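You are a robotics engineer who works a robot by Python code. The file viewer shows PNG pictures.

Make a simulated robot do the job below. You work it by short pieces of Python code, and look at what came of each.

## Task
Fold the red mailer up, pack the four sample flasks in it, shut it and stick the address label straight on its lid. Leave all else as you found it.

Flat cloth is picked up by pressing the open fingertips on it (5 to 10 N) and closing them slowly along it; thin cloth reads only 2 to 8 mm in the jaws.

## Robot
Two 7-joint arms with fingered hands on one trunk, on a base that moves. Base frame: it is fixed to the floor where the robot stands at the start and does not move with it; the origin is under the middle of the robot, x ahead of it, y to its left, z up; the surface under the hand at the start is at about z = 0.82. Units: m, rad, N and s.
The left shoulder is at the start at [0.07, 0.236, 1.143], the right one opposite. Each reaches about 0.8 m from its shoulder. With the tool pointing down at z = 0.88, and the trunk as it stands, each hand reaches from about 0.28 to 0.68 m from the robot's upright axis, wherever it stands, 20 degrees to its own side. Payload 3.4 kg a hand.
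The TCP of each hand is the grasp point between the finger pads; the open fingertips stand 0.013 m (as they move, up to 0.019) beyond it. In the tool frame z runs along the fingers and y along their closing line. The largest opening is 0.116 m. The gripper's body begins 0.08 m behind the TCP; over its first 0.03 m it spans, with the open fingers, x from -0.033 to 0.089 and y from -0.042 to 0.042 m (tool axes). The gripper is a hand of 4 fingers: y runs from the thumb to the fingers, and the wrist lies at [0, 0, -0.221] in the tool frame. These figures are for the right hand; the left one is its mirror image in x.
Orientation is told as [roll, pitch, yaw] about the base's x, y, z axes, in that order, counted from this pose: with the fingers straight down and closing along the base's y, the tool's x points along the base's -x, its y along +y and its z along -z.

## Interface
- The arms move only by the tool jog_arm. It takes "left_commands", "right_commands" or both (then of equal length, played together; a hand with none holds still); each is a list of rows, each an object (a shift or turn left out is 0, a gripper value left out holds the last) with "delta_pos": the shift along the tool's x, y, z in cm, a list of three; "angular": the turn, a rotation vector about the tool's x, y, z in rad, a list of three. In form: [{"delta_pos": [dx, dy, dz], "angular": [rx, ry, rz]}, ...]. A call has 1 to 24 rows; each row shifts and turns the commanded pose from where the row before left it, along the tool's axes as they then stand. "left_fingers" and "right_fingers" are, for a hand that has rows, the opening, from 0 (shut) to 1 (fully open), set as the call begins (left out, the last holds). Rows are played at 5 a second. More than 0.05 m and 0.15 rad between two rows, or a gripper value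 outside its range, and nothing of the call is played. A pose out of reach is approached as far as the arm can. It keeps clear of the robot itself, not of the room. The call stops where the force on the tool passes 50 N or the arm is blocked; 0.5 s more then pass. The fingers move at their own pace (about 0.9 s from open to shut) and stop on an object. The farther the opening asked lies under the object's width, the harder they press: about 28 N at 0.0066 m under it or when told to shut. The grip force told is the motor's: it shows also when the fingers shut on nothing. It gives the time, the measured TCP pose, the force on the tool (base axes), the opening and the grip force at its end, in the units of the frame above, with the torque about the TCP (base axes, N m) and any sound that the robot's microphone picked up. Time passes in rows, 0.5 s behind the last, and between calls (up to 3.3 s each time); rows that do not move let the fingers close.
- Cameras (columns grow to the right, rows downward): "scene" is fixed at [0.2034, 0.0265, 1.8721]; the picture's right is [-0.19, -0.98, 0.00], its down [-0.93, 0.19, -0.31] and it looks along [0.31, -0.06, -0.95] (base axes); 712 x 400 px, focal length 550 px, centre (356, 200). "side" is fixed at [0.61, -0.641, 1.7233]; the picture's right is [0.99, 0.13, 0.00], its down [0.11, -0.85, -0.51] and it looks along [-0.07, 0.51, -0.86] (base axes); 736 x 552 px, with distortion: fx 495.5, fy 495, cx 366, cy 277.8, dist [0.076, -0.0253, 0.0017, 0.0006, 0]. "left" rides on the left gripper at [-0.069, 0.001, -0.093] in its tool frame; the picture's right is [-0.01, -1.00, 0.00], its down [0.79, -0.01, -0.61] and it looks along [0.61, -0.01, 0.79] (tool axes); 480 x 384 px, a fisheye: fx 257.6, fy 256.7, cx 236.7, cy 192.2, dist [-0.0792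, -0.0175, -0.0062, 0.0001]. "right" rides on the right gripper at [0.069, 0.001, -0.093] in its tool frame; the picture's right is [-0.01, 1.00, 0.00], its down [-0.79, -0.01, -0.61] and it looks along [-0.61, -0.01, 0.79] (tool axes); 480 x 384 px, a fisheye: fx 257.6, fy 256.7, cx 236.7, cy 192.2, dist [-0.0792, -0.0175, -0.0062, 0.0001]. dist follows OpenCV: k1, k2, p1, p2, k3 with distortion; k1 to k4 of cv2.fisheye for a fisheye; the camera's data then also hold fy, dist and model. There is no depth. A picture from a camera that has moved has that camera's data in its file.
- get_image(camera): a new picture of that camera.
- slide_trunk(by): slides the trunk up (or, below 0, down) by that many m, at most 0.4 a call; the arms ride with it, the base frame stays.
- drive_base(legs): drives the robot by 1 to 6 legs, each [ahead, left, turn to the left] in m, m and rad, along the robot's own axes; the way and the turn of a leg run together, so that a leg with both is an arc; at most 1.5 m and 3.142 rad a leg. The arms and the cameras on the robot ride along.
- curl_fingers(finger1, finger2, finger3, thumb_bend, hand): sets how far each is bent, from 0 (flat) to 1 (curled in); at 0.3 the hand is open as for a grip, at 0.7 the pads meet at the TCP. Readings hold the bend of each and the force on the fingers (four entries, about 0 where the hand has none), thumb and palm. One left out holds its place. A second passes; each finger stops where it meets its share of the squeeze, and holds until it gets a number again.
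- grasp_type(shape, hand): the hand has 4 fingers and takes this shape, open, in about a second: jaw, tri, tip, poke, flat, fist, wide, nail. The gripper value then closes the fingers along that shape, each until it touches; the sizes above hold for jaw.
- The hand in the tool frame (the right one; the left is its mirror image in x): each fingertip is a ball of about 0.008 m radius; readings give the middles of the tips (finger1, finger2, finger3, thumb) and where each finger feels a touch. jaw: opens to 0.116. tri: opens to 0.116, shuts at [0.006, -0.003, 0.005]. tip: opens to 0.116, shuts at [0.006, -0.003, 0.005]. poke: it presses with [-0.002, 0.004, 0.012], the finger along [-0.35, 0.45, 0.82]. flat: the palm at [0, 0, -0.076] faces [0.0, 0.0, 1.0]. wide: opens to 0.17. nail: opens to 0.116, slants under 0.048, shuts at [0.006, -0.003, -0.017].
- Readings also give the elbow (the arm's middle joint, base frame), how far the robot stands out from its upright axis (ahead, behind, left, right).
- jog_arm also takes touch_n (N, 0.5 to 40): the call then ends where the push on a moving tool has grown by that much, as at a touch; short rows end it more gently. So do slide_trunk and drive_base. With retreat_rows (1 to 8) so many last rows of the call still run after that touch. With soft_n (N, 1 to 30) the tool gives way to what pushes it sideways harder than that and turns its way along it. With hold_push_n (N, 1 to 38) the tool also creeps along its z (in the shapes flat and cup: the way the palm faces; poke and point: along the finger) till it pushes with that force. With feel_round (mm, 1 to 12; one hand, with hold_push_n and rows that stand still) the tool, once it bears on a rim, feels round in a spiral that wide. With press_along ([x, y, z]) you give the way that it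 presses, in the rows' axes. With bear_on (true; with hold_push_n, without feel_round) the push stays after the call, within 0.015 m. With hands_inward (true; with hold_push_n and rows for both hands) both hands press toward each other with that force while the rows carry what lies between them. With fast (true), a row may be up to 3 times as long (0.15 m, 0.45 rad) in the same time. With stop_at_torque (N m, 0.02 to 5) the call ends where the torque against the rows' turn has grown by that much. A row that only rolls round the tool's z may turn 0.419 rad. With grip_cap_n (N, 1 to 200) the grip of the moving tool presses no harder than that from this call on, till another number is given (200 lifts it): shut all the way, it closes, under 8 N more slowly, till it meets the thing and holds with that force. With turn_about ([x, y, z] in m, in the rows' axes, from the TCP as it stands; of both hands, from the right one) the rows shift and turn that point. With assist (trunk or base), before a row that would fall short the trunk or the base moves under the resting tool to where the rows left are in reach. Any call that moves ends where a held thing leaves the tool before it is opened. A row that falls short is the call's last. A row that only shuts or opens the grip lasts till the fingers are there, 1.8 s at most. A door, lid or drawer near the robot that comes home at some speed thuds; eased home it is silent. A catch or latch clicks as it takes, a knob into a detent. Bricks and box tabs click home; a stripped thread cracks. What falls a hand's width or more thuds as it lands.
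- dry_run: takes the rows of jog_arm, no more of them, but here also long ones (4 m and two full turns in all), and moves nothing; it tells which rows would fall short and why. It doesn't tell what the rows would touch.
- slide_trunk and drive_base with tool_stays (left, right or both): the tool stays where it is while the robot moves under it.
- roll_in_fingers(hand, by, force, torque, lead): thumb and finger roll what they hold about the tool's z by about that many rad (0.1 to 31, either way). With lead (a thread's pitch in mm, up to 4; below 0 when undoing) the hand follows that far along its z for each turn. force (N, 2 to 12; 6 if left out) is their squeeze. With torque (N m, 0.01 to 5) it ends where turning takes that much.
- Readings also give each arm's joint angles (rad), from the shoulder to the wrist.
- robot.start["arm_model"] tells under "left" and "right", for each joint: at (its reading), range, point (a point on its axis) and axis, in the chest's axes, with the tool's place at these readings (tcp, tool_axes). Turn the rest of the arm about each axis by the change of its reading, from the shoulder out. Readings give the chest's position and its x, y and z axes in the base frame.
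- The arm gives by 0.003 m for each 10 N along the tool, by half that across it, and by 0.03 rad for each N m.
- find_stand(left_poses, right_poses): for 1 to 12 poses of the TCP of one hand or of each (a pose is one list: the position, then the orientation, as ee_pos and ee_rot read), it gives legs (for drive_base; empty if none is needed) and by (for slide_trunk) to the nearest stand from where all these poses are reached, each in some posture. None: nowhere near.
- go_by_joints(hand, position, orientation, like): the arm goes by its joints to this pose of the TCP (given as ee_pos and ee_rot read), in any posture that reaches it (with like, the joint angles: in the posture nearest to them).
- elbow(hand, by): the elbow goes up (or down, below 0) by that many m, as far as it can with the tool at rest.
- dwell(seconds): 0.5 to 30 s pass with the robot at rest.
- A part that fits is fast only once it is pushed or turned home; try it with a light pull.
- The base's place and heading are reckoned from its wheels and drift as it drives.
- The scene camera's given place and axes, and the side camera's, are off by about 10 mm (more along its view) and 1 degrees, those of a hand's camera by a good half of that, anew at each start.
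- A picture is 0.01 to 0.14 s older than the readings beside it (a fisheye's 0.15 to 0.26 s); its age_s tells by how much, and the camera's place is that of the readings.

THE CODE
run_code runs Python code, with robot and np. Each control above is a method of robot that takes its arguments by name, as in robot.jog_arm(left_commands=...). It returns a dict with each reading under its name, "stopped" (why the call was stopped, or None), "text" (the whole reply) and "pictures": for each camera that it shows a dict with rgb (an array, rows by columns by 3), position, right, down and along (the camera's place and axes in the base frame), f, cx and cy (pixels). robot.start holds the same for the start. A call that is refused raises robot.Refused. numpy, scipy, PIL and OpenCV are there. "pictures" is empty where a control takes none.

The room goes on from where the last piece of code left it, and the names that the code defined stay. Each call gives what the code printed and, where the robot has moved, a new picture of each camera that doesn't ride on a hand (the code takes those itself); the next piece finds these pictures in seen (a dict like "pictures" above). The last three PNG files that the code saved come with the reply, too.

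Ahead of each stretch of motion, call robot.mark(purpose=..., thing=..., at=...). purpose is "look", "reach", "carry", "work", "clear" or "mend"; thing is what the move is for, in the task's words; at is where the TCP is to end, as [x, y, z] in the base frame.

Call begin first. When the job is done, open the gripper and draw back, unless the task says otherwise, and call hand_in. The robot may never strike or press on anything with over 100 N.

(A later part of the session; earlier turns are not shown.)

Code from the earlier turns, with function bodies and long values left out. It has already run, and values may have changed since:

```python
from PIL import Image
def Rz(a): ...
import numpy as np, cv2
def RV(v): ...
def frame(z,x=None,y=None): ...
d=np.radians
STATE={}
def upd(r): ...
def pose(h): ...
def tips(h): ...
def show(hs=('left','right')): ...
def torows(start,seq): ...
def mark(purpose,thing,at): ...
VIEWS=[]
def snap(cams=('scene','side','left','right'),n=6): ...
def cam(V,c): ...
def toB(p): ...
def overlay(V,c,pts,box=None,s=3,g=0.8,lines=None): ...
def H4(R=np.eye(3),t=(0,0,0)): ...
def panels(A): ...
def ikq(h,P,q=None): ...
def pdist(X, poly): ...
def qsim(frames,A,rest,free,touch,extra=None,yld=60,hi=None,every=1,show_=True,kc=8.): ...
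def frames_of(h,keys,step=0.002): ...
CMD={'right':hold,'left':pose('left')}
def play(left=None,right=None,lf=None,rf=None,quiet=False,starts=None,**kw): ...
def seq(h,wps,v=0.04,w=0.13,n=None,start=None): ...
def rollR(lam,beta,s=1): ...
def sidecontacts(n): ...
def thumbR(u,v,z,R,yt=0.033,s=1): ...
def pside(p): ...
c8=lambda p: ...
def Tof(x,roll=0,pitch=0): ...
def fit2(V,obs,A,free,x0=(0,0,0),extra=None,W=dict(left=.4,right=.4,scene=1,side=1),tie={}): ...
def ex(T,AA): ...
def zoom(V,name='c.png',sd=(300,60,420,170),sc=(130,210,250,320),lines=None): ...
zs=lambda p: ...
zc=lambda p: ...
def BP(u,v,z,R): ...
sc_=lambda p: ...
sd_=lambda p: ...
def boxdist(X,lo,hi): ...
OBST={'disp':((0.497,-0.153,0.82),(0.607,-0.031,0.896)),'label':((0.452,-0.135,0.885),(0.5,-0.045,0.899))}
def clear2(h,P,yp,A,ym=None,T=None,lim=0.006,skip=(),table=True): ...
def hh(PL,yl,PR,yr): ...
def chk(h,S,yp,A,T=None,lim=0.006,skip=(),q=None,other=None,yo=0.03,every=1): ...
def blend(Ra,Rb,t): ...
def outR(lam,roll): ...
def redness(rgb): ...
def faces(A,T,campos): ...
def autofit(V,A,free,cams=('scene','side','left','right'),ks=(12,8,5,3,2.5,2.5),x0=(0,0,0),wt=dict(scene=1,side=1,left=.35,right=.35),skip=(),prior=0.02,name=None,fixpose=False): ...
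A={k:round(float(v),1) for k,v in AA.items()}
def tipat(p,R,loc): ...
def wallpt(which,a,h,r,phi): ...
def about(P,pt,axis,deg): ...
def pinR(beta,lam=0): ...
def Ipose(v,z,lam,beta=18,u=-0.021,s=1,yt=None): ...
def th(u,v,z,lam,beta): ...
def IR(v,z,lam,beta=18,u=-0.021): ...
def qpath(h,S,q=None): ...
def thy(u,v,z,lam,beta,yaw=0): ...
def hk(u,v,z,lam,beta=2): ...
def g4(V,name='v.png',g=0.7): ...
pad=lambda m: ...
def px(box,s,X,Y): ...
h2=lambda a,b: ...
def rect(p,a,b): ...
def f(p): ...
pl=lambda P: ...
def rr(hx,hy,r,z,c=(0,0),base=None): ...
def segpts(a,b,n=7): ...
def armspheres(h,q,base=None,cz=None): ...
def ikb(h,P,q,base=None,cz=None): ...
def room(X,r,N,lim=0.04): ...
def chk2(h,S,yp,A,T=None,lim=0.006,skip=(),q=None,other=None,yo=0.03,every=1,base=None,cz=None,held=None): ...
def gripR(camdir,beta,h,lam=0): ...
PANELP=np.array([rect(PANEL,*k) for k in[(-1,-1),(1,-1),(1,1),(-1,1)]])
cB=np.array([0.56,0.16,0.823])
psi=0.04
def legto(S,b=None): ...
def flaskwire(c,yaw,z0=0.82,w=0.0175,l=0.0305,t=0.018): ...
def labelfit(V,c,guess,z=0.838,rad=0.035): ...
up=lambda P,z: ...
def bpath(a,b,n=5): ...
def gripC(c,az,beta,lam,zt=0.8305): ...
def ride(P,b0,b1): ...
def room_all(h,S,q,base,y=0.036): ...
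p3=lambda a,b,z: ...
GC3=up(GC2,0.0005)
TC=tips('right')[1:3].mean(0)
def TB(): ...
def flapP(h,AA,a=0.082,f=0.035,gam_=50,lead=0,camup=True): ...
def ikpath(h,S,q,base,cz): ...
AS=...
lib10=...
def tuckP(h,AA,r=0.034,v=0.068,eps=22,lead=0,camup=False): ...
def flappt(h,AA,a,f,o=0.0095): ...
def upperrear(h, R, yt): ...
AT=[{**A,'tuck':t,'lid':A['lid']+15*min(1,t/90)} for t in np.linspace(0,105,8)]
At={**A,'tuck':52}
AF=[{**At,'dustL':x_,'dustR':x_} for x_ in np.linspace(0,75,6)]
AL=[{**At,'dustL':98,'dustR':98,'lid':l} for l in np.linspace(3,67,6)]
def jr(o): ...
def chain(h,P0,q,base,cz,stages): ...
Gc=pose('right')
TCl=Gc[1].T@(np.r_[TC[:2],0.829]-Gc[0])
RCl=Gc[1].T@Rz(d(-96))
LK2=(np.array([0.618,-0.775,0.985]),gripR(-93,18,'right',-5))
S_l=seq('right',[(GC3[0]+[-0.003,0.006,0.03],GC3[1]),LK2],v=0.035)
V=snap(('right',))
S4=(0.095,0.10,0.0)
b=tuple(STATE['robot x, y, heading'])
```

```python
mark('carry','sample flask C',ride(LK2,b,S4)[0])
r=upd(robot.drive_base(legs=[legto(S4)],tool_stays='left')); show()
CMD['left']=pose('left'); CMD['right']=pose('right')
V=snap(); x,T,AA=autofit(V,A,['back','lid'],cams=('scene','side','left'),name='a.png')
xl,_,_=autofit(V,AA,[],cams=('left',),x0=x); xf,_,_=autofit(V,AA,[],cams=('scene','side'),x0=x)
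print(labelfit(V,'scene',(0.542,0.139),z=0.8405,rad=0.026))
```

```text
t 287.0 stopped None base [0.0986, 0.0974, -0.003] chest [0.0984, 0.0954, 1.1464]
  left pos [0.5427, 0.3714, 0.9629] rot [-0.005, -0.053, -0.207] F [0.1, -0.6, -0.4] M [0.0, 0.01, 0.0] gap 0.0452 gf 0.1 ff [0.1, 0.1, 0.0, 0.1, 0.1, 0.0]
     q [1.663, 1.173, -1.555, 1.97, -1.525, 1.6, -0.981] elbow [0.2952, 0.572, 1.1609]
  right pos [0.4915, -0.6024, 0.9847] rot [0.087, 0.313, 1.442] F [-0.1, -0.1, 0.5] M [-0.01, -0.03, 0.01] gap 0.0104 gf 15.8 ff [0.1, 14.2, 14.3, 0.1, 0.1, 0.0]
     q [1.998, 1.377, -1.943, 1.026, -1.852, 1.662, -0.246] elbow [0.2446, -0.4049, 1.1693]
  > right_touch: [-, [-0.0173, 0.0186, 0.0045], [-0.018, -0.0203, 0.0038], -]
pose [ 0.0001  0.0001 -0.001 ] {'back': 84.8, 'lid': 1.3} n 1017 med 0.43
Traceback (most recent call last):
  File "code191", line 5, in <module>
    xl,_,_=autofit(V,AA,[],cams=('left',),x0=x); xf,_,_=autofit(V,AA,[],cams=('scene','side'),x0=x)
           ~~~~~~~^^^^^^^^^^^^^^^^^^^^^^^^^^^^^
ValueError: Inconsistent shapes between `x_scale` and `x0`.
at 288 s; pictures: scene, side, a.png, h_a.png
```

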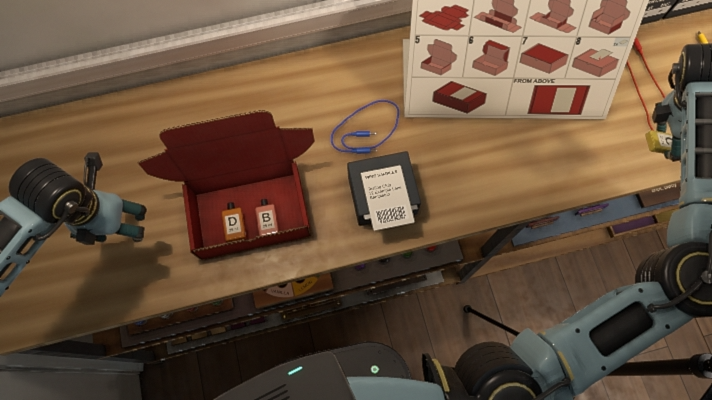

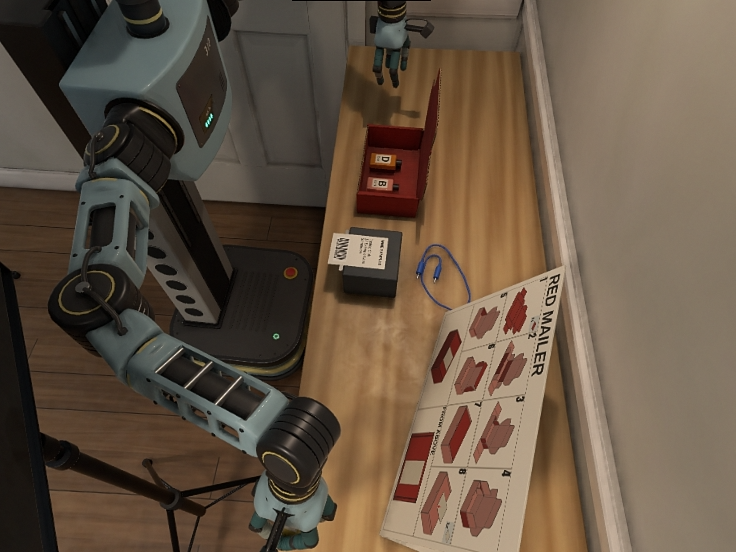

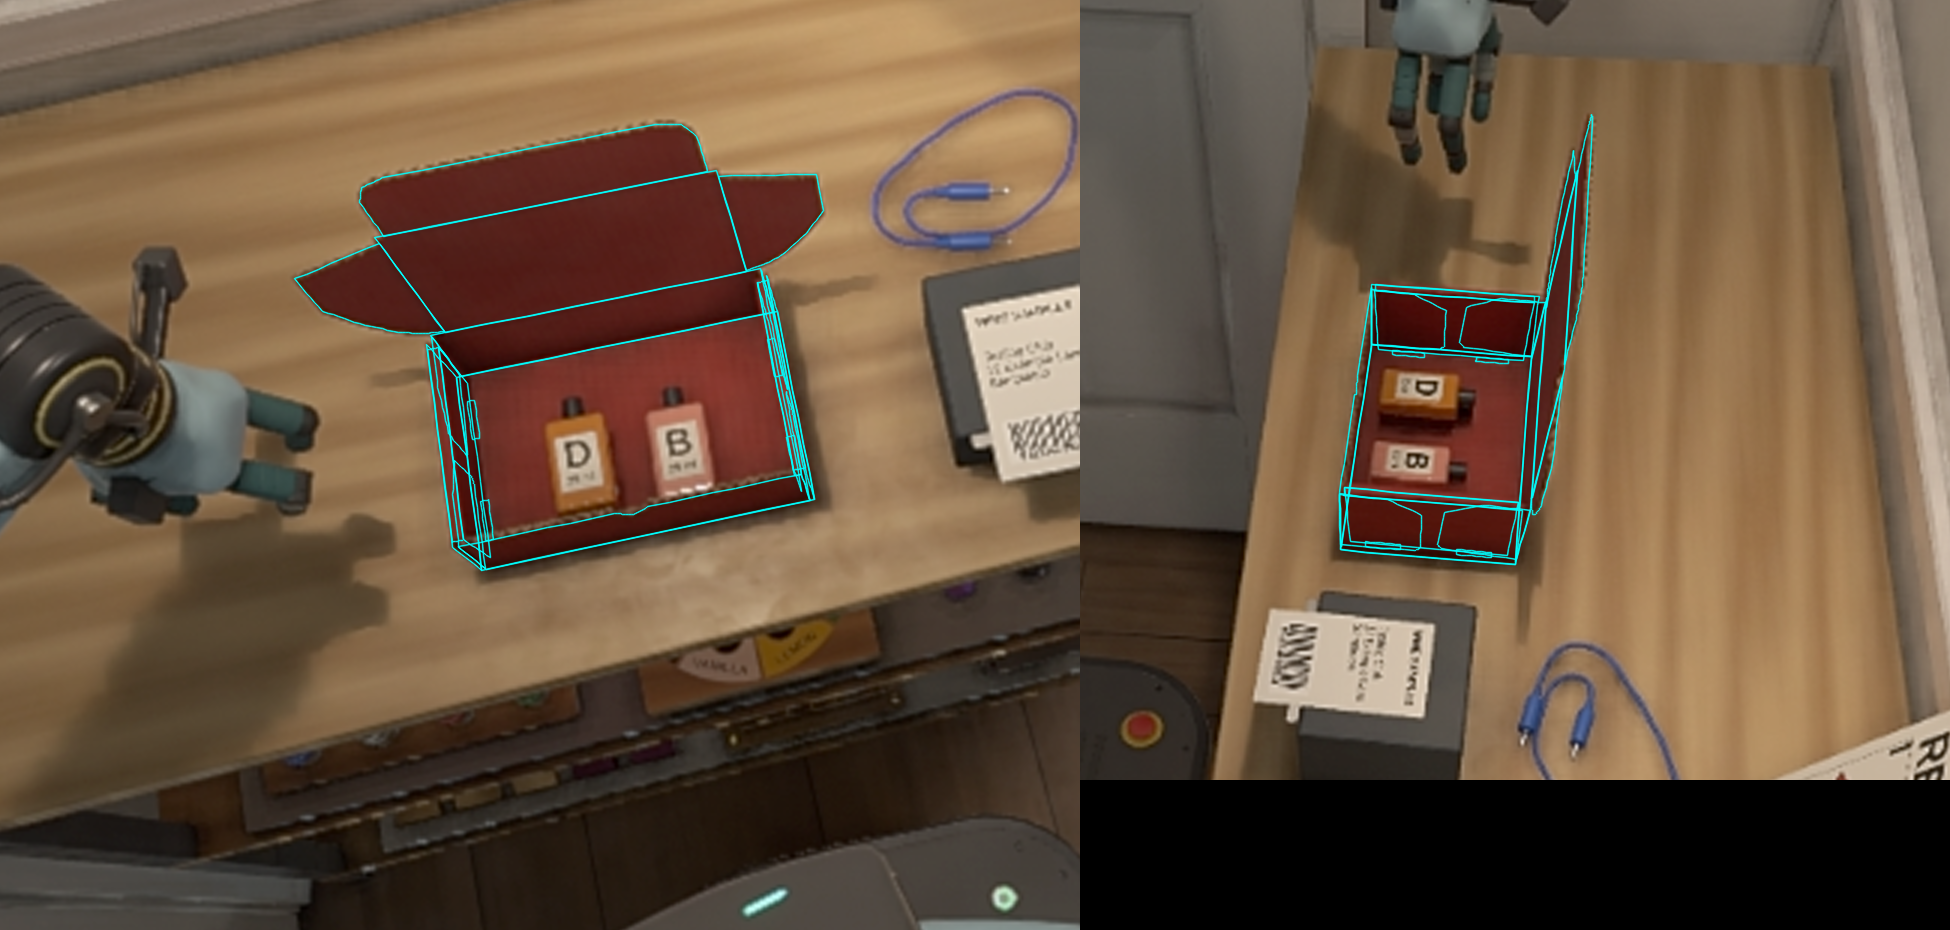

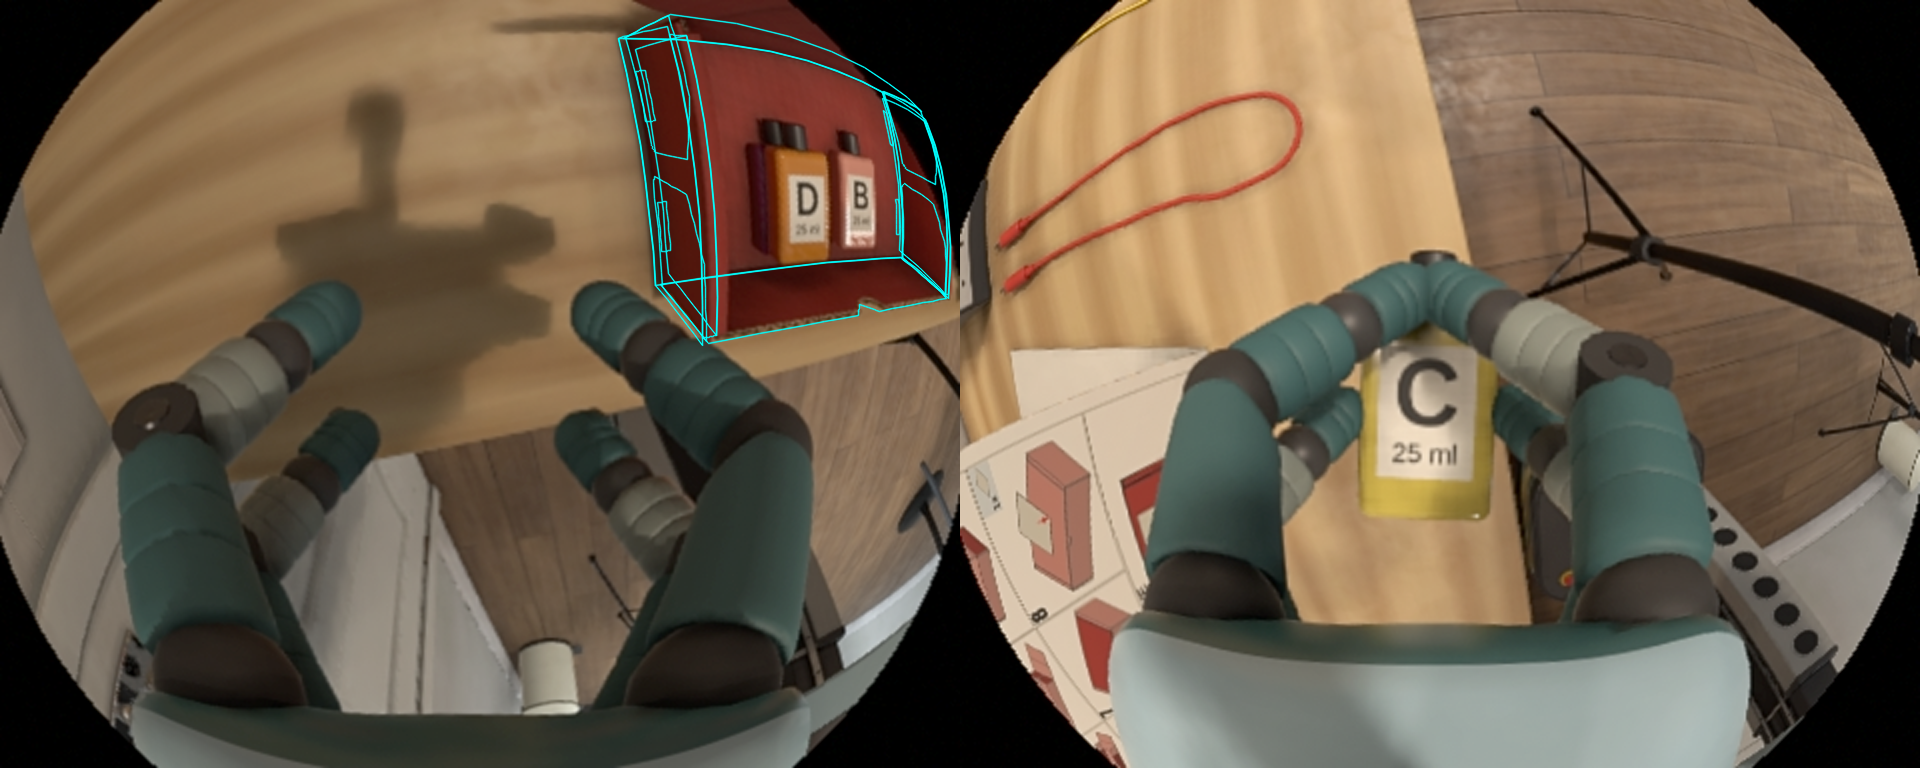

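```python
x=x[:3]
xl,_,_=autofit(V,AA,[],cams=('left',),x0=x); xf,_,_=autofit(V,AA,[],cams=('scene','side'),x0=x)
V_S2=[W for W in VIEWS if abs(W['state']['t']-248.7)<0.3][0]; autofit(V_S2,AA,[],cams=('left',),x0=x)
print(labelfit(V,'scene',(0.542,0.139),z=0.8405,rad=0.026))
def Cpose(c,pitch=0,yaw=0):
    Rf=Rz(psi+d(yaw))@RV([0,d(pitch),0]); R=Rf@RCl.T; return (np.asarray(c)-R@TCl,R)
FLC=np.array([TCl+RCl@[a,b_,0] for a in(-0.021,0,0.021,0.036) for b_ in(-0.008,0.008)])
cT=np.array([0.5445,0.138,0.8495])
wpsC=[(np.array([0.55,-0.36,0.99]),gripR(-70,15,'right',-2)),(np.array([0.545,-0.10,0.985]),gripR(-32,22,'right')),Cpose(cT+[-0.012,-0.035,0.085],8),Cpose(cT+[-0.002,0,0.035],5)]
S_c=seq('right',wpsC,v=0.049); print(len(S_c))
q=chk2('right',S_c,0.025,A,lim=0.02,held=FLC,every=2,other=[CMD['left']])
q=chk2('right',[Cpose(cT,3)],0.03,A,q=q,lim=0.02,held=FLC)
```

```text
pose [ 0.0008 -0.0043 -0.0099] {} n 119 med 0.09
pose [ 0.0001  0.0002 -0.0013] {} n 903 med 0.4
pose [ 0.0009 -0.001  -0.003 ] {} n 114 med 0.1
(array([0.5418, 0.1393]), 1.1, 36.0, 26.4)
18
0 [ 0.502 -0.575  0.986] e0 j [ 1.14 -1.85  1.68 -0.2 ] el [ 0.24 -0.41  1.17] |  |   | wrist/wrist:765
2 [ 0.532 -0.484  0.989] e0 j [ 1.46 -1.8   1.71 -0.09] el [ 0.24 -0.41  1.17] |  |   | wrist/wrist:675
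4 [ 0.549 -0.391  0.99 ] e0 j [ 1.7  -1.74  1.71  0.01] el [ 0.25 -0.4   1.17] |  |   | wrist/wrist:588
6 [ 0.549 -0.296  0.99 ] e0 j [ 1.94 -1.71  1.68  0.11] el [ 0.26 -0.4   1.18] |  |   | wrist/wrist:494
8 [ 0.547 -0.199  0.988] e0 j [ 2.11 -1.7   1.63  0.2 ] el [ 0.3  -0.38  1.2 ] |  |   | wrist/wrist:401
10 [ 0.545 -0.107  0.985] e0 j [ 2.16 -1.71  1.57  0.25] el [ 0.35 -0.34  1.21] |  |   | wrist/wrist:320
12 [ 0.545 -0.021  0.979] e0 j [ 2.14 -1.75  1.48  0.23] el [ 0.39 -0.29  1.22] |  |   | wrist/wrist:258
14 [0.546 0.058 0.965] e0 j [ 2.06 -1.83  1.38  0.16] el [ 0.41 -0.24  1.22] |  |   | thp/f3p:197
16 [0.552 0.122 0.928] e0 j [ 1.95 -1.98  1.28  0.13] el [ 0.43 -0.19  1.2 ] |  |   | thp/thp:137
17 [0.557 0.138 0.9  ] e0 j [ 1.88 -2.06  1.26  0.18] el [ 0.44 -0.17  1.18] |  |  flask-front:15  | thp/thp:131
0 [0.558 0.138 0.866] e0 j [ 1.87 -2.18  1.22  0.25] el [ 0.44 -0.16  1.17] | f2t-floor:19 f2p-front:13 f3d-front:14 f3p-front:10 f2d-eFR:14 f2p-eFR:11 f2d-sR:17 f2p-sR:13 f1d-t1R:18 f1p-t1R:18 f2d-t1R:10 f2p-t1R:6 f1d-t2R:18 f1p-t2R:18 f2d-t2R:10 f2p-t2R:6 |  flask-front:17
at 288 s; pictures: none, as the robot has not moved
```

```python
cT=np.array([0.5445,0.136,0.8495])
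wpsC[-2:]=[Cpose(cT+[-0.012,-0.035,0.085],8),Cpose(cT+[-0.002,0,0.025],5)]
S_c=seq('right',wpsC,v=0.049)
mark('carry','sample flask C',S_c[-1][0])
r=play(right=S_c)
V=snap(); g4(V)
for cs in (('right',),('left',),('scene','side')): autofit(V,A,[],cams=cs)
P=pose('right'); print(P[0]+P[1]@TCl)
```

```text
18 rows
t 292.9 stopped None base [0.0986, 0.0973, -0.003] chest [0.1, 0.0973, 1.1484]
  right pos [0.5579, 0.1389, 0.8905] rot [-0.045, 0.535, -3.082] F [0.1, -0.8, 0.1] M [0.05, -0.04, -0.04] gap 0.0103 gf 16.1 ff [0.0, 14.2, 14.2, 0.0, 0.0, 0.1]
     q [1.721, 0.201, -1.904, 1.885, -2.089, 1.255, 0.197] elbow [0.4376, -0.1685, 1.1796]
  > right_touch: [-, [-0.0172, 0.0174, 0.004], [-0.0193, -0.0198, 0.0036], -]
  > right joints allow a turn about the tool's z of: [3.491, -3.316]
pose [-0.0004 -0.0022 -0.0113] {} n 115 med 0.13
pose [ 0.0005 -0.0035 -0.0129] {} n 110 med 0.15
pose [-0.0003  0.0001 -0.0005] {} n 684 med 0.28
[0.54344985 0.13924274 0.87462225]
at 294 s; pictures: scene, side, v.png
```

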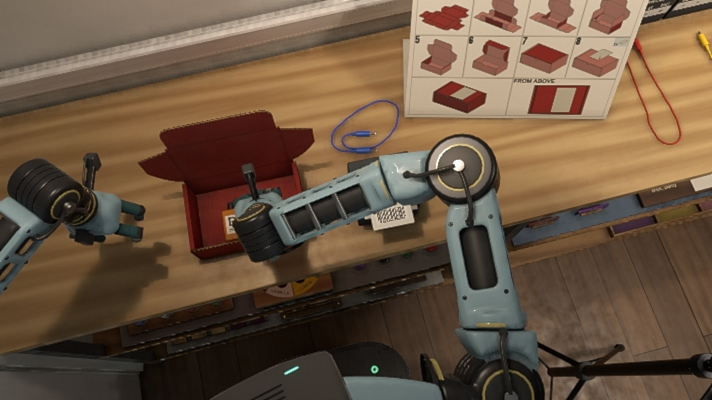

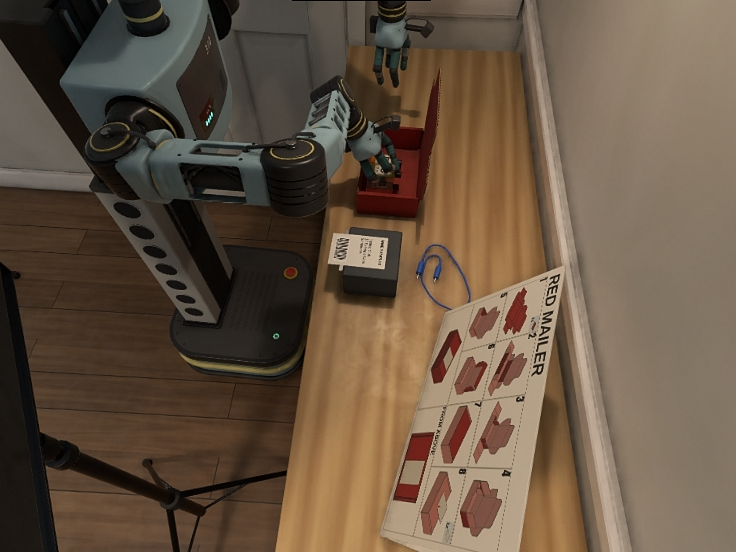

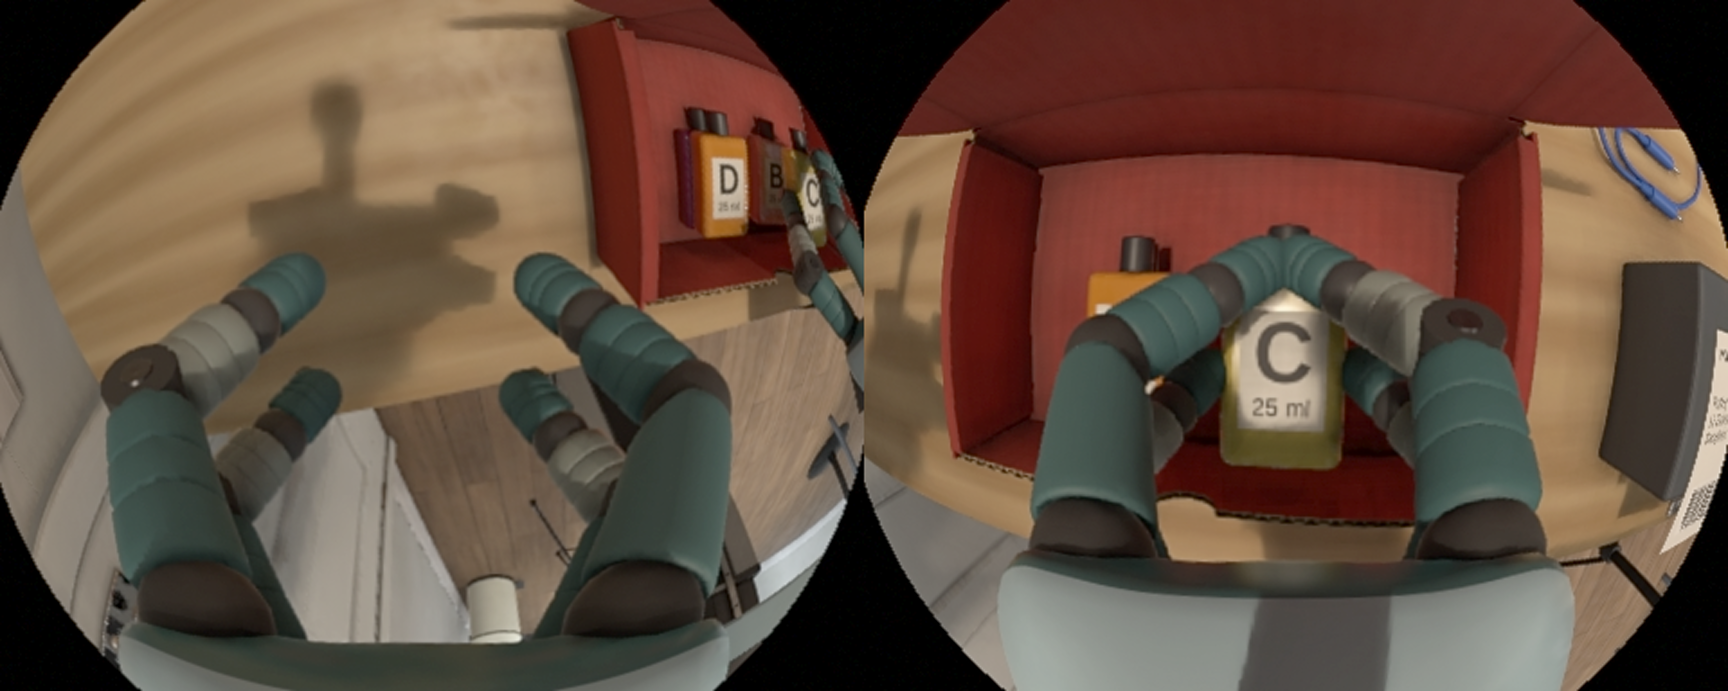

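```python
cam0=cam; DR=H4(np.eye(3),cB+[0,-0.0027,0])@H4(Rz(-0.0105))@H4(np.eye(3),-cB)
def cam(V,c):
    p=dict(cam0(V,c))
    if c in('scene','side'):
        p['position']=DR[:3,:3]@np.array(p['position'])+DR[:3,3]
        for k in('right','down','along'): p[k]=DR[:3,:3]@np.array(p[k])
    return p
cB=cB+[0,-0.0027,0]; psi-=0.0115; A.update(back=84.8,lid=1.3)
autofit(V,A,['back','lid'])
cT=np.array([0.5445,0.1360,0.8490]); PC_=Cpose(cT,2.5)
mark('carry','sample flask C',PC_[0])
r=play(right=[Cpose(cT+[-0.001,0,0.011],4),Cpose(cT+[0,0,0.003],3),PC_])
P=pose('right'); print(P[0]+P[1]@TCl)
V=snap(); g4(V)
```

```text
pose [-0.0003  0.0001  0.0004] {'back': 84.4, 'lid': 1.6} n 915 med 0.29
3 rows
t 295.0 stopped None base [0.0986, 0.0973, -0.003] chest [0.1, 0.0974, 1.1484]
  right pos [0.5588, 0.1371, 0.8666] rot [-0.037, 0.579, -3.087] F [1.1, -0.4, -0.5] M [-0.02, 0.01, 0.0] gap 0.0103 gf 16.5 ff [0.1, 14.2, 14.3, 0.1, 0.0, 0.0]
     q [1.679, 0.176, -1.962, 1.883, -2.201, 1.25, 0.276] elbow [0.4398, -0.1592, 1.1674]
  > right_touch: [-, [-0.0175, 0.018, 0.0044], [-0.019, -0.0202, 0.0042], -]
  > right joints allow a turn about the tool's z of: [3.316, -3.491]
[0.54507093 0.13750365 0.85009615]
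at 296 s; pictures: scene, side, v.png
```

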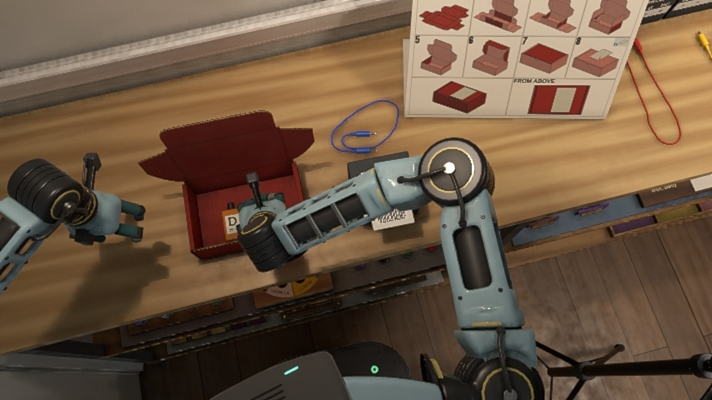

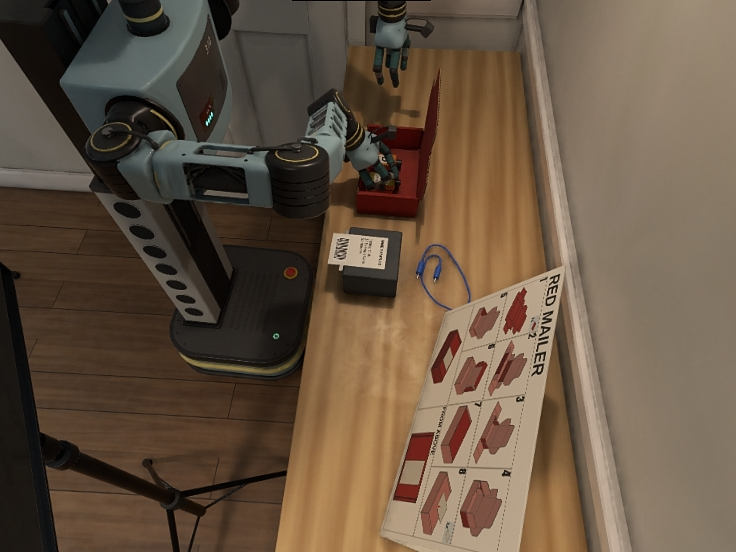

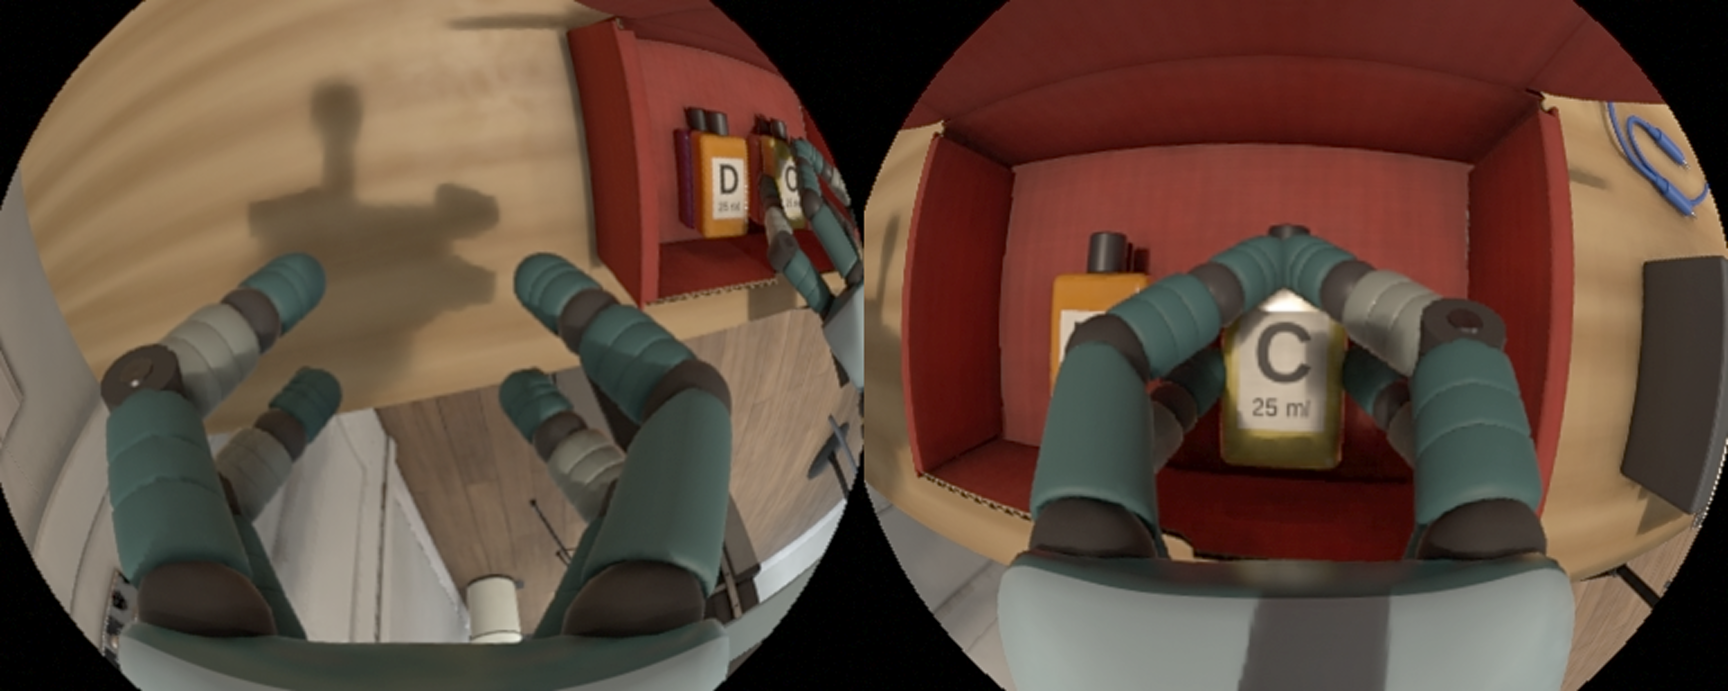

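```python
back=lambda P,s:(P[0]-P[1][:,2]*s,P[1])
At={**A,'tuck':52}
T0=tuckP('left',A)
SL=seq('left',[(np.array([0.575,0.37,1.02]),blend(CMD['left'][1],T0[1],0.5)),back(T0,0.06),T0],v=0.04,w=0.14)
FR0=flapP('right',At,gam_=52); FRp=back(FR0,0.065)
SR=[up(PC_,-0.0015)]*2+seq('right',[(PC_[0]+[-0.02,0,0.055],PC_[1]),(np.array([0.535,0.04,0.975]),blend(PC_[1],FRp[1],0.4)),(np.array([0.58,-0.03,1.0]),blend(PC_[1],FRp[1],0.8)),FRp],start=PC_,v=0.045,w=0.14)
print(len(SL),len(SR))
qL=chk2('left',SL,0.031,A,lim=0.015,every=2,other=SR)
qR=chk2('right',SR,0.032,A,lim=0.015)
AT=[{**A,'tuck':t,'lid':A['lid']+15*min(1,t/90)} for t in np.linspace(0,105,16)[1:]]
ST=[up(tuckP('left',a_),-0.001) for a_ in AT]
q=chk2('left',ST,0.0095,AT,q=qL,lim=0.012,skip=('tuck',),every=2)
print(np.round([np.linalg.norm(r_['angular']) for r_ in torows(T0,ST)],3))
```

```text
18 15
0 [0.544 0.371 0.967] e0 j [ 1.91 -1.48  1.62 -0.95] el [0.3  0.57 1.16] |  |   | tht/thp:147
2 [0.55  0.371 0.982] e0 j [ 1.73 -1.31  1.68 -0.85] el [0.32 0.56 1.16] |  |   | f3t/thp:145
4 [0.558 0.371 0.997] e0 j [ 1.55 -1.16  1.73 -0.75] el [0.33 0.56 1.16] |  |   | f3t/thp:159
6 [0.568 0.37  1.011] e0 j [ 1.37 -1.02  1.77 -0.63] el [0.34 0.55 1.16] |  |   | f3t/thd:226
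8 [0.581 0.369 1.026] e0 j [ 1.22 -0.88  1.79 -0.5 ] el [0.34 0.54 1.16] |  |   | f3t/tht:277
10 [0.603 0.359 1.044] e0 j [ 1.06 -0.75  1.79 -0.33] el [0.36 0.53 1.16] |  |   | f3t/tht:318
12 [0.627 0.34  1.06 ] e0 j [ 0.97 -0.62  1.73 -0.14] el [0.37 0.52 1.15] |  |   | f3t/tht:325
14 [0.645 0.313 1.071] e0 j [ 1.04 -0.51  1.56  0.08] el [0.36 0.53 1.15] |  |   | f3t/f1t:292
16 [0.647 0.266 1.062] e0 j [ 1.23 -0.47  1.33  0.21] el [0.35 0.53 1.14] |  |   | f2t/tht:247
17 [0.646 0.241 1.051] e0 j [ 1.28 -0.48  1.25  0.22] el [0.36 0.53 1.13] |  |   | f2t/tht:221
0 [0.558 0.136 0.864] e0 j [ 1.88 -2.21  1.24  0.28] el [ 0.44 -0.16  1.17] | f2p-front:12 f3d-front:14 f3p-front:9 f2d-eFR:13 f2p-eFR:10 f2p-sR:13 f2d-t1R:10 f2p-t1R:6 f2d-t2R:9 f2p-t2R:6 |  
1 [0.558 0.136 0.864] e0 j [ 1.88 -2.21  1.24  0.28] el [ 0.44 -0.16  1.17] | f2p-front:12 f3d-front:14 f3p-front:9 f2d-eFR:13 f2p-eFR:10 f2p-sR:13 f2d-t1R:10 f2p-t1R:6 f2d-t2R:9 f2p-t2R:6 |  
2 [0.546 0.136 0.895] e0 j [ 1.95 -2.15  1.29  0.27] el [ 0.44 -0.17  1.18] |  |  
3 [0.538 0.135 0.926] e0 j [ 2.02 -2.09  1.31  0.24] el [ 0.43 -0.18  1.2 ] |  |  
4 [0.536 0.12  0.944] e0 j [ 2.13 -2.11  1.21  0.11] el [ 0.42 -0.22  1.21] |  |  
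5 [0.536 0.095 0.956] e0 j [ 2.24 -2.12  1.09 -0.06] el [ 0.4  -0.26  1.21] |  |  
6 [0.535 0.066 0.966] e0 j [ 2.32 -2.09  0.94 -0.3 ] el [ 0.37 -0.31  1.21] |  |  
7 [0.535 0.041 0.974] e0 j [ 2.35 -1.98  0.8  -0.6 ] el [ 0.34 -0.35  1.2 ] |  |  
8 [0.538 0.021 0.982] e0 j [ 2.32 -1.77  0.69 -0.97] el [ 0.31 -0.37  1.2 ] |  |  
9 [ 0.546 -0.     0.988] e0 j [ 2.24 -1.47  0.66 -1.44] el [ 0.29 -0.38  1.19] |  |  
10 [ 0.558 -0.018  0.993] e0 j [ 2.12 -1.17  0.7  -1.87] el [ 0.29 -0.38  1.18] |  |  
11 [ 0.573 -0.029  0.998] e0 j [ 1.97 -0.95  0.79 -2.22] el [ 0.3  -0.38  1.17] |  |  
12 [ 0.592 -0.029  1.003] e0 j [ 1.79 -0.78  0.91 -2.47] el [ 0.32 -0.37  1.17] |  |  
13 [ 0.623 -0.025  1.007] e0 j [ 1.53 -0.66  1.06 -2.7 ] el [ 0.35 -0.34  1.17] |  |  
14 [ 0.645 -0.019  1.01 ] e0 j [ 1.33 -0.61  1.17 -2.82] el [ 0.38 -0.32  1.16] |  |  
0 [0.638 0.241 1.05 ] e0 j [ 1.4  -0.5   1.16  0.12] el [0.34 0.54 1.13] | f1t-lid:9 tht-lid:9 |  
2 [0.623 0.241 1.048] e0 j [ 1.61 -0.53  0.98 -0.12] el [0.31 0.56 1.12] | f1t-lid:9 tht-lid:8 |  
4 [0.609 0.241 1.043] e0 j [ 1.77 -0.51  0.82 -0.41] el [0.28 0.58 1.12] | f1t-lid:9 tht-lid:8 |  elb-LEVER:32
6 [0.596 0.241 1.035] e0 j [ 1.89 -0.42  0.68 -0.8 ] el [0.26 0.59 1.11] | f1t-lid:9 tht-lid:9 |  elb-WALL:31 elb-LEVER:22
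8 [0.586 0.241 1.026] e0 j [ 1.95 -0.24  0.59 -1.3 ] el [0.25 0.59 1.1 ] | f1t-lid:10 tht-lid:9 |  elb-WALL:27 elb-LEVER:12
10 [0.579 0.241 1.015] e0 j [ 1.96 -0.03  0.59 -1.83] el [0.24 0.59 1.09] | f1t-lid:9 tht-lid:9 |  elb-WALL:28 elb-LEVER:3
12 [0.575 0.241 1.004] e0 j [ 1.91  0.09  0.67 -2.27] el [0.24 0.59 1.07] | f1d-lid:10 f1t-lid:7 tht-lid:9 |  elb-WALL:33 elb-LEVER:-5
14 [0.578 0.241 0.996] e0 j [ 1.81  0.09  0.78 -2.55] el [0.24 0.58 1.05] | f1d-lid:6 f1t-lid:4 tht-lid:9 f1d-dustL:8 f1p-dustL:10 |  elb-LEVER:-2
[0.143 0.143 0.143 0.143 0.143 0.143 0.143 0.143 0.143 0.143 0.143 0.143
 0.14  0.122 0.122]
at 296 s; pictures: none, as the robot has not moved
```

```python
T0=tuckP('right',A); FL0=flapP('left',At,gam_=52); FLp=back(FL0,0.065)
SR=[up(PC_,-0.0015)]*2+seq('right',[(PC_[0]+[-0.02,0,0.055],PC_[1]),(np.array([0.54,0.05,0.985]),blend(PC_[1],T0[1],0.35)),(np.array([0.60,0.0,1.05]),blend(PC_[1],T0[1],0.75)),back(T0,0.055),T0],start=PC_,v=0.045,w=0.145)
SL=seq('left',[FLp],n=len(SR))
print(len(SL),len(SR))
qR=chk2('right',SR[2:],0.032,A,lim=0.015)
qL=chk2('left',SL,0.031,A,lim=0.015,every=4,other=SR)
ST=[up(tuckP('right',a_),-0.001) for a_ in AT]
qR2=chk2('right',ST,0.0095,AT,q=qR,lim=0.012,skip=('tuck',),every=3)
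AF=[{**At,'dustL':x_,'dustR':x_} for x_ in np.linspace(0,68,9)]
print('F'); q=chk2('left',[flapP('left',a_,gam_=52,lead=min(8,a_['dustL'])) for a_ in AF],0.01,AF,q=qL,lim=0.02,skip=('dustL',),every=2)
```

```text
21 21
0 [0.546 0.136 0.895] e0 j [ 1.95 -2.15  1.29  0.27] el [ 0.44 -0.17  1.18] |  |  
1 [0.538 0.135 0.926] e0 j [ 1.99 -2.05  1.33  0.26] el [ 0.44 -0.18  1.2 ] |  |  
2 [0.538 0.126 0.943] e0 j [ 1.99 -1.94  1.31  0.25] el [ 0.43 -0.2   1.2 ] |  |  
3 [0.539 0.109 0.955] e0 j [ 2.01 -1.83  1.29  0.24] el [ 0.42 -0.23  1.2 ] |  |  
4 [0.539 0.088 0.965] e0 j [ 2.02 -1.73  1.26  0.22] el [ 0.41 -0.25  1.19] |  |  
5 [0.539 0.068 0.973] e0 j [ 2.02 -1.62  1.24  0.19] el [ 0.4  -0.28  1.19] |  |  
6 [0.54  0.052 0.983] e0 j [ 2.   -1.51  1.23  0.17] el [ 0.39 -0.3   1.18] |  |  
7 [0.542 0.041 0.994] e0 j [ 1.97 -1.39  1.23  0.16] el [ 0.38 -0.31  1.18] |  |  
8 [0.549 0.03  1.006] e0 j [ 1.91 -1.28  1.24  0.14] el [ 0.37 -0.32  1.17] |  |  
9 [0.558 0.02  1.017] e0 j [ 1.83 -1.17  1.25  0.13] el [ 0.37 -0.33  1.17] |  |  
10 [0.57  0.011 1.028] e0 j [ 1.74 -1.07  1.26  0.12] el [ 0.36 -0.33  1.16] |  |  
11 [0.583 0.004 1.038] e0 j [ 1.65 -0.98  1.27  0.13] el [ 0.36 -0.33  1.16] |  |  
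12 [0.595 0.    1.047] e0 j [ 1.57 -0.89  1.28  0.15] el [ 0.37 -0.33  1.15] |  |  
13 [6.070e-01 1.000e-03 1.054e+00] e0 j [ 1.5  -0.81  1.27  0.19] el [ 0.37 -0.33  1.15] |  |  
14 [0.623 0.008 1.061] e0 j [ 1.41 -0.74  1.25  0.24] el [ 0.38 -0.32  1.14] |  |  
15 [0.638 0.021 1.067] e0 j [ 1.34 -0.68  1.22  0.29] el [ 0.38 -0.31  1.14] |  |  
16 [0.648 0.037 1.071] e0 j [ 1.32 -0.62  1.15  0.37] el [ 0.39 -0.3   1.13] |  |  
17 [0.648 0.066 1.064] e0 j [ 1.34 -0.61  1.06  0.41] el [ 0.39 -0.29  1.13] |  |  
18 [0.647 0.096 1.051] e0 j [ 1.35 -0.63  1.    0.41] el [ 0.4  -0.28  1.12] |  |  
0 [0.546 0.371 0.964] e0 j [ 1.96 -1.52  1.57 -1.03] el [0.3  0.57 1.16] |  |   | thd/thp:145
4 [0.565 0.368 0.974] e0 j [ 1.92 -1.44  1.43 -1.38] el [0.28 0.58 1.16] |  |  elb-WALL:38 | thp/thp:141
8 [0.585 0.365 0.983] e0 j [ 1.81 -1.29  1.32 -1.78] el [0.28 0.58 1.15] |  |  elb-WALL:35 | thp/f3p:228
12 [0.605 0.361 0.992] e0 j [ 1.64 -1.09  1.29 -2.2 ] el [0.29 0.58 1.15] |  |  elb-WALL:40 | tht/f3t:276
16 [0.625 0.358 1.002] e0 j [ 1.4  -0.91  1.38 -2.61] el [0.31 0.57 1.14] |  |   | tht/f3t:301
20 [0.643 0.355 1.01 ] e0 j [ 1.09 -0.8   1.55 -2.95] el [0.35 0.54 1.13] |  |   | tht/f2t:221
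0 [0.639 0.096 1.05 ] e0 j [ 1.46 -0.68  0.9   0.34] el [ 0.39 -0.29  1.12] | f1t-lid:9 tht-lid:9 |  
3 [0.617 0.096 1.046] e0 j [ 1.76 -0.84  0.63  0.08] el [ 0.36 -0.33  1.11] | f1t-lid:9 tht-lid:8 |  
6 [0.597 0.095 1.035] e0 j [ 1.95 -0.97  0.38 -0.27] el [ 0.34 -0.35  1.08] | f1t-lid:9 tht-lid:9 |  
9 [0.583 0.095 1.021] e0 j [ 2.03 -0.97  0.27 -0.85] el [ 0.31 -0.34  1.03] | f1t-lid:9 tht-lid:9 |  
12 [0.576 0.095 1.004] e0 j [ 1.97 -0.93  0.42 -1.54] el [ 0.27 -0.31  0.96] | f1d-lid:10 f1t-lid:7 tht-lid:9 |  
14 [0.578 0.095 0.996] e0 j [ 1.88 -0.91  0.58 -1.91] el [ 0.25 -0.28  0.93] | f1d-lid:6 f1t-lid:4 tht-lid:9 f1d-dustR:8 f1p-dustR:10 wrist-DISP:4 wrist-LABEL:1 |  
F
0 [0.64  0.304 0.97 ] e0 j [ 1.23 -0.81  1.38 -2.92] el [0.35 0.54 1.11] | f1t-lid:16 tht-lid:16 |  
2 [0.628 0.302 0.971] e0 j [ 1.73 -0.99  0.9  -2.42] el [0.28 0.58 1.13] | f1t-lid:18 tht-lid:14 |  elb-WALL:39 elb-LEVER:37
4 [0.618 0.297 0.972] e0 j [ 2.01 -1.39  0.67 -1.83] el [0.26 0.59 1.14] | f1t-lid:18 tht-lid:14 |  elb-WALL:27 elb-LEVER:39
6 [0.61  0.289 0.972] e0 j [ 2.22 -2.01  0.72 -1.04] el [0.25 0.59 1.14] | f1t-lid:18 tht-lid:14 |  elb-WALL:27
8 [0.604 0.279 0.973] e0 j [ 2.34 -2.38  1.04 -0.47] el [0.29 0.58 1.13] | f1t-lid:18 tht-lid:14 |  elb-WALL:40
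at 296 s; pictures: none, as the robot has not moved
```

```python
def tuckP2(AA,lead=0,tilt=12,eps=10,r=0.0335,v=0.068):
    P=tuckP('right',AA,r=r,v=v,eps=eps,lead=lead); c=P[0]+0.005*P[1][:,2]; Rr=RV(Rz(psi)@np.array([-d(tilt),0,0]))
    return (c+Rr@(P[0]-c),Rr@P[1])
def armobst(h,S,q):
    for i,P in enumerate(S):
        q,e,el,wr=ikq(h,P,q); X,r,N=armspheres(h,q); print(i,el.round(2),wr.round(2),{k:int(1000*(boxdist(X,*b_)-r).min()) for k,b_ in OBST.items()})
T0=tuckP2(A)
SR=[up(PC_,-0.0015)]*2+seq('right',[(PC_[0]+[-0.02,0,0.055],PC_[1]),(np.array([0.54,0.05,0.985]),blend(PC_[1],T0[1],0.35)),(np.array([0.60,0.005,1.05]),blend(PC_[1],T0[1],0.75)),back(T0,0.055),T0],start=PC_,v=0.045,w=0.145)
qR=chk2('right',SR[2:],0.032,A,lim=0.015,every=3)
AT=[{**A,'tuck':t,'lid':A['lid']+15*min(1,t/90)} for t in np.linspace(0,104,16)[1:]]
ST=[up(tuckP2(a_,lead=min(5,a_['tuck']/4)),-0.001) for a_ in AT]
qR2=chk2('right',ST,0.0105,AT,q=qR,lim=0.012,skip=('tuck',),every=3)
armobst('right',ST[8:],qR)
print(np.round([np.linalg.norm(r_['angular']) for r_ in torows(T0,ST)],3))
F=frames_of('right',[(T0,0.0105)]+[(P,0.0105) for P in ST],step=0.004)
out,rest=qsim(F,A,{**A},['lid','tuck','dustR'],['tuck','lid','dustR'],every=6,kc=2.)
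```

```text
0 [0.547 0.136 0.894] e0 j [ 1.95 -2.15  1.29  0.27] el [ 0.44 -0.17  1.18] |  |  
3 [0.538 0.112 0.953] e0 j [ 2.01 -1.85  1.29  0.25] el [ 0.43 -0.22  1.2 ] |  |  
6 [0.54  0.057 0.979] e0 j [ 2.01 -1.55  1.23  0.18] el [ 0.39 -0.29  1.18] |  |  
9 [0.553 0.027 1.011] e0 j [ 1.88 -1.23  1.23  0.15] el [ 0.37 -0.33  1.17] |  |  
12 [0.587 0.007 1.041] e0 j [ 1.64 -0.96  1.26  0.16] el [ 0.37 -0.33  1.16] |  |  
15 [0.626 0.014 1.062] e0 j [ 1.42 -0.74  1.23  0.26] el [ 0.38 -0.32  1.14] |  |  
18 [0.648 0.067 1.063] e0 j [ 1.37 -0.62  1.04  0.42] el [ 0.39 -0.3   1.12] |  |  
19 [0.647 0.096 1.05 ] e0 j [ 1.36 -0.64  0.97  0.43] el [ 0.4  -0.28  1.12] |  |  
0 [0.639 0.096 1.049] e0 j [ 1.45 -0.69  0.92  0.3 ] el [ 0.39 -0.29  1.12] | f1t-lid:8 tht-lid:9 |  
3 [0.618 0.096 1.045] e0 j [ 1.66 -0.81  0.77 -0.07] el [ 0.37 -0.32  1.1 ] | f1t-lid:7 tht-lid:10 |  
6 [0.599 0.095 1.036] e0 j [ 1.8  -0.88  0.66 -0.46] el [ 0.35 -0.33  1.08] | f1d-lid:12 f1t-lid:7 tht-lid:10 |  
9 [0.585 0.095 1.022] e0 j [ 1.87 -0.91  0.6  -0.94] el [ 0.34 -0.34  1.05] | f1d-lid:10 f1t-lid:7 tht-lid:10 |  
12 [0.577 0.095 1.006] e0 j [ 1.87 -0.9   0.62 -1.47] el [ 0.32 -0.33  1.02] | f1d-lid:5 f1t-lid:4 tht-lid:10 f1d-dustR:6 f1p-dustR:6 |  
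14 [0.58  0.095 0.998] e0 j [ 1.82 -0.89  0.68 -1.78] el [ 0.32 -0.32  1.  ] | f1d-lid:-1 f1p-lid:9 f1t-lid:2 tht-lid:10 f1d-dustR:-2 f1p-dustR:-4 palm-dustR:9 |  
0 [ 0.34 -0.33  1.06] [ 0.55 -0.12  1.08] {'disp': 126, 'label': 131}
1 [ 0.34 -0.34  1.05] [ 0.55 -0.12  1.07] {'disp': 116, 'label': 119}
2 [ 0.33 -0.33  1.04] [ 0.54 -0.12  1.06] {'disp': 105, 'label': 108}
3 [ 0.33 -0.33  1.03] [ 0.54 -0.12  1.05] {'disp': 95, 'label': 98}
4 [ 0.32 -0.33  1.02] [ 0.54 -0.12  1.04] {'disp': 84, 'label': 87}
5 [ 0.32 -0.33  1.01] [ 0.54 -0.12  1.03] {'disp': 76, 'label': 80}
6 [ 0.32 -0.32  1.  ] [ 0.55 -0.12  1.02] {'disp': 68, 'label': 74}
[0.171 0.171 0.168 0.141 0.141 0.141 0.141 0.141 0.141 0.141 0.141 0.141
 0.141 0.121 0.121]
0 lid=2 tuck=0 dustR=0 | f3t-tuck 0.0N
6 lid=3 tuck=8 dustR=0 | f1t-tuck 1.4N
12 lid=4 tuck=18 dustR=0 | f1t-tuck 3.1N
18 lid=6 tuck=28 dustR=0 | f1t-tuck 4.8N
24 lid=8 tuck=37 dustR=0 | f1t-tuck 6.4N
30 lid=11 tuck=46 dustR=0 | f1t-tuck 8.0N
36 lid=13 tuck=55 dustR=0 | f1t-tuck 9.5N
42 lid=16 tuck=64 dustR=0 | f1t-tuck 10.2N, f1t-lid 0.3N
48 lid=17 tuck=76 dustR=0 | f3t-tuck 7.5N, f1t-lid 1.1N
54 lid=19 tuck=88 dustR=0 | f3t-tuck 4.9N, f1t-lid 1.0N
60 lid=16 tuck=105 dustR=-7 | f3t-tuck 5.0N, f1p-dustR 0.7N
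at 296 s; pictures: none, as the robot has not moved
```

```python
SL=seq('left',[FLp],n=len(SR)); print(len(SR))
print(robot.dry_run(right_commands=torows(CMD['right'],SR),left_commands=torows(CMD['left'],SL))['text'][:200])
mark('reach','tuck of the lid',T0[0])
r=play(left=SL,right=SR,rf=0.39)
V=snap(); x,T,AA=autofit(V,A,['back','lid'],name='a.png')
print((tips('right')-cB)@Rz(psi), toB(T0[0]))
```

```text
22
every row is in reach
left fingertips at the last pose, as now bent (base frame): [[0.674, 0.342, 1.02], [0.671, 0.367, 0.991], [0.61, 0.366, 0.995], [0.612, 0.342, 1.024]]
right fingertips at the las
22 rows
t 303.0 stopped None base [0.0986, 0.0973, -0.003] chest [0.1006, 0.0956, 1.149]
  left pos [0.6429, 0.3591, 1.0101] rot [-0.112, -0.902, -1.476] F [1.6, 0.0, -0.6] M [0.0, 0.0, -0.01] gap 0.0452 gf 0.1 ff [0.0, 0.1, 0.0, 0.1, 0.0, 0.1]
     q [1.398, 0.958, -1.279, 1.105, -0.824, 1.562, -2.941] elbow [0.3451, 0.538, 1.1264]
  right pos [0.6461, 0.0948, 1.0512] rot [0.183, -1.178, 1.394] F [-0.6, 0.7, -0.5] M [0.01, -0.01, -0.02] gap 0.0446 gf 0.0 ff [0.1, 0.0, 0.1, 0.1, 0.0, 0.0]
     q [1.407, 0.663, -1.367, 1.389, -0.675, 0.974, 0.452] elbow [0.3984, -0.2889, 1.1133]
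  > left joints allow a turn about the tool's z of: [0.0, -6.283]
  > right joints allow a turn about the tool's z of: [3.316, -3.665]
pose [-0.0002  0.0004 -0.0056] {'back': 86.3, 'lid': -0.7} n 1250 med 0.33
[[ 0.05129053 -0.07609994  0.21063997]
 [ 0.05378057 -0.06089818  0.24636554]
 [ 0.11423626 -0.0636421   0.24261993]
 [ 0.11297262 -0.07638987  0.20677655]] [ 0.08398004 -0.07263634  0.22722905]
at 303 s; pictures: scene, side, a.png, h_a.png
```

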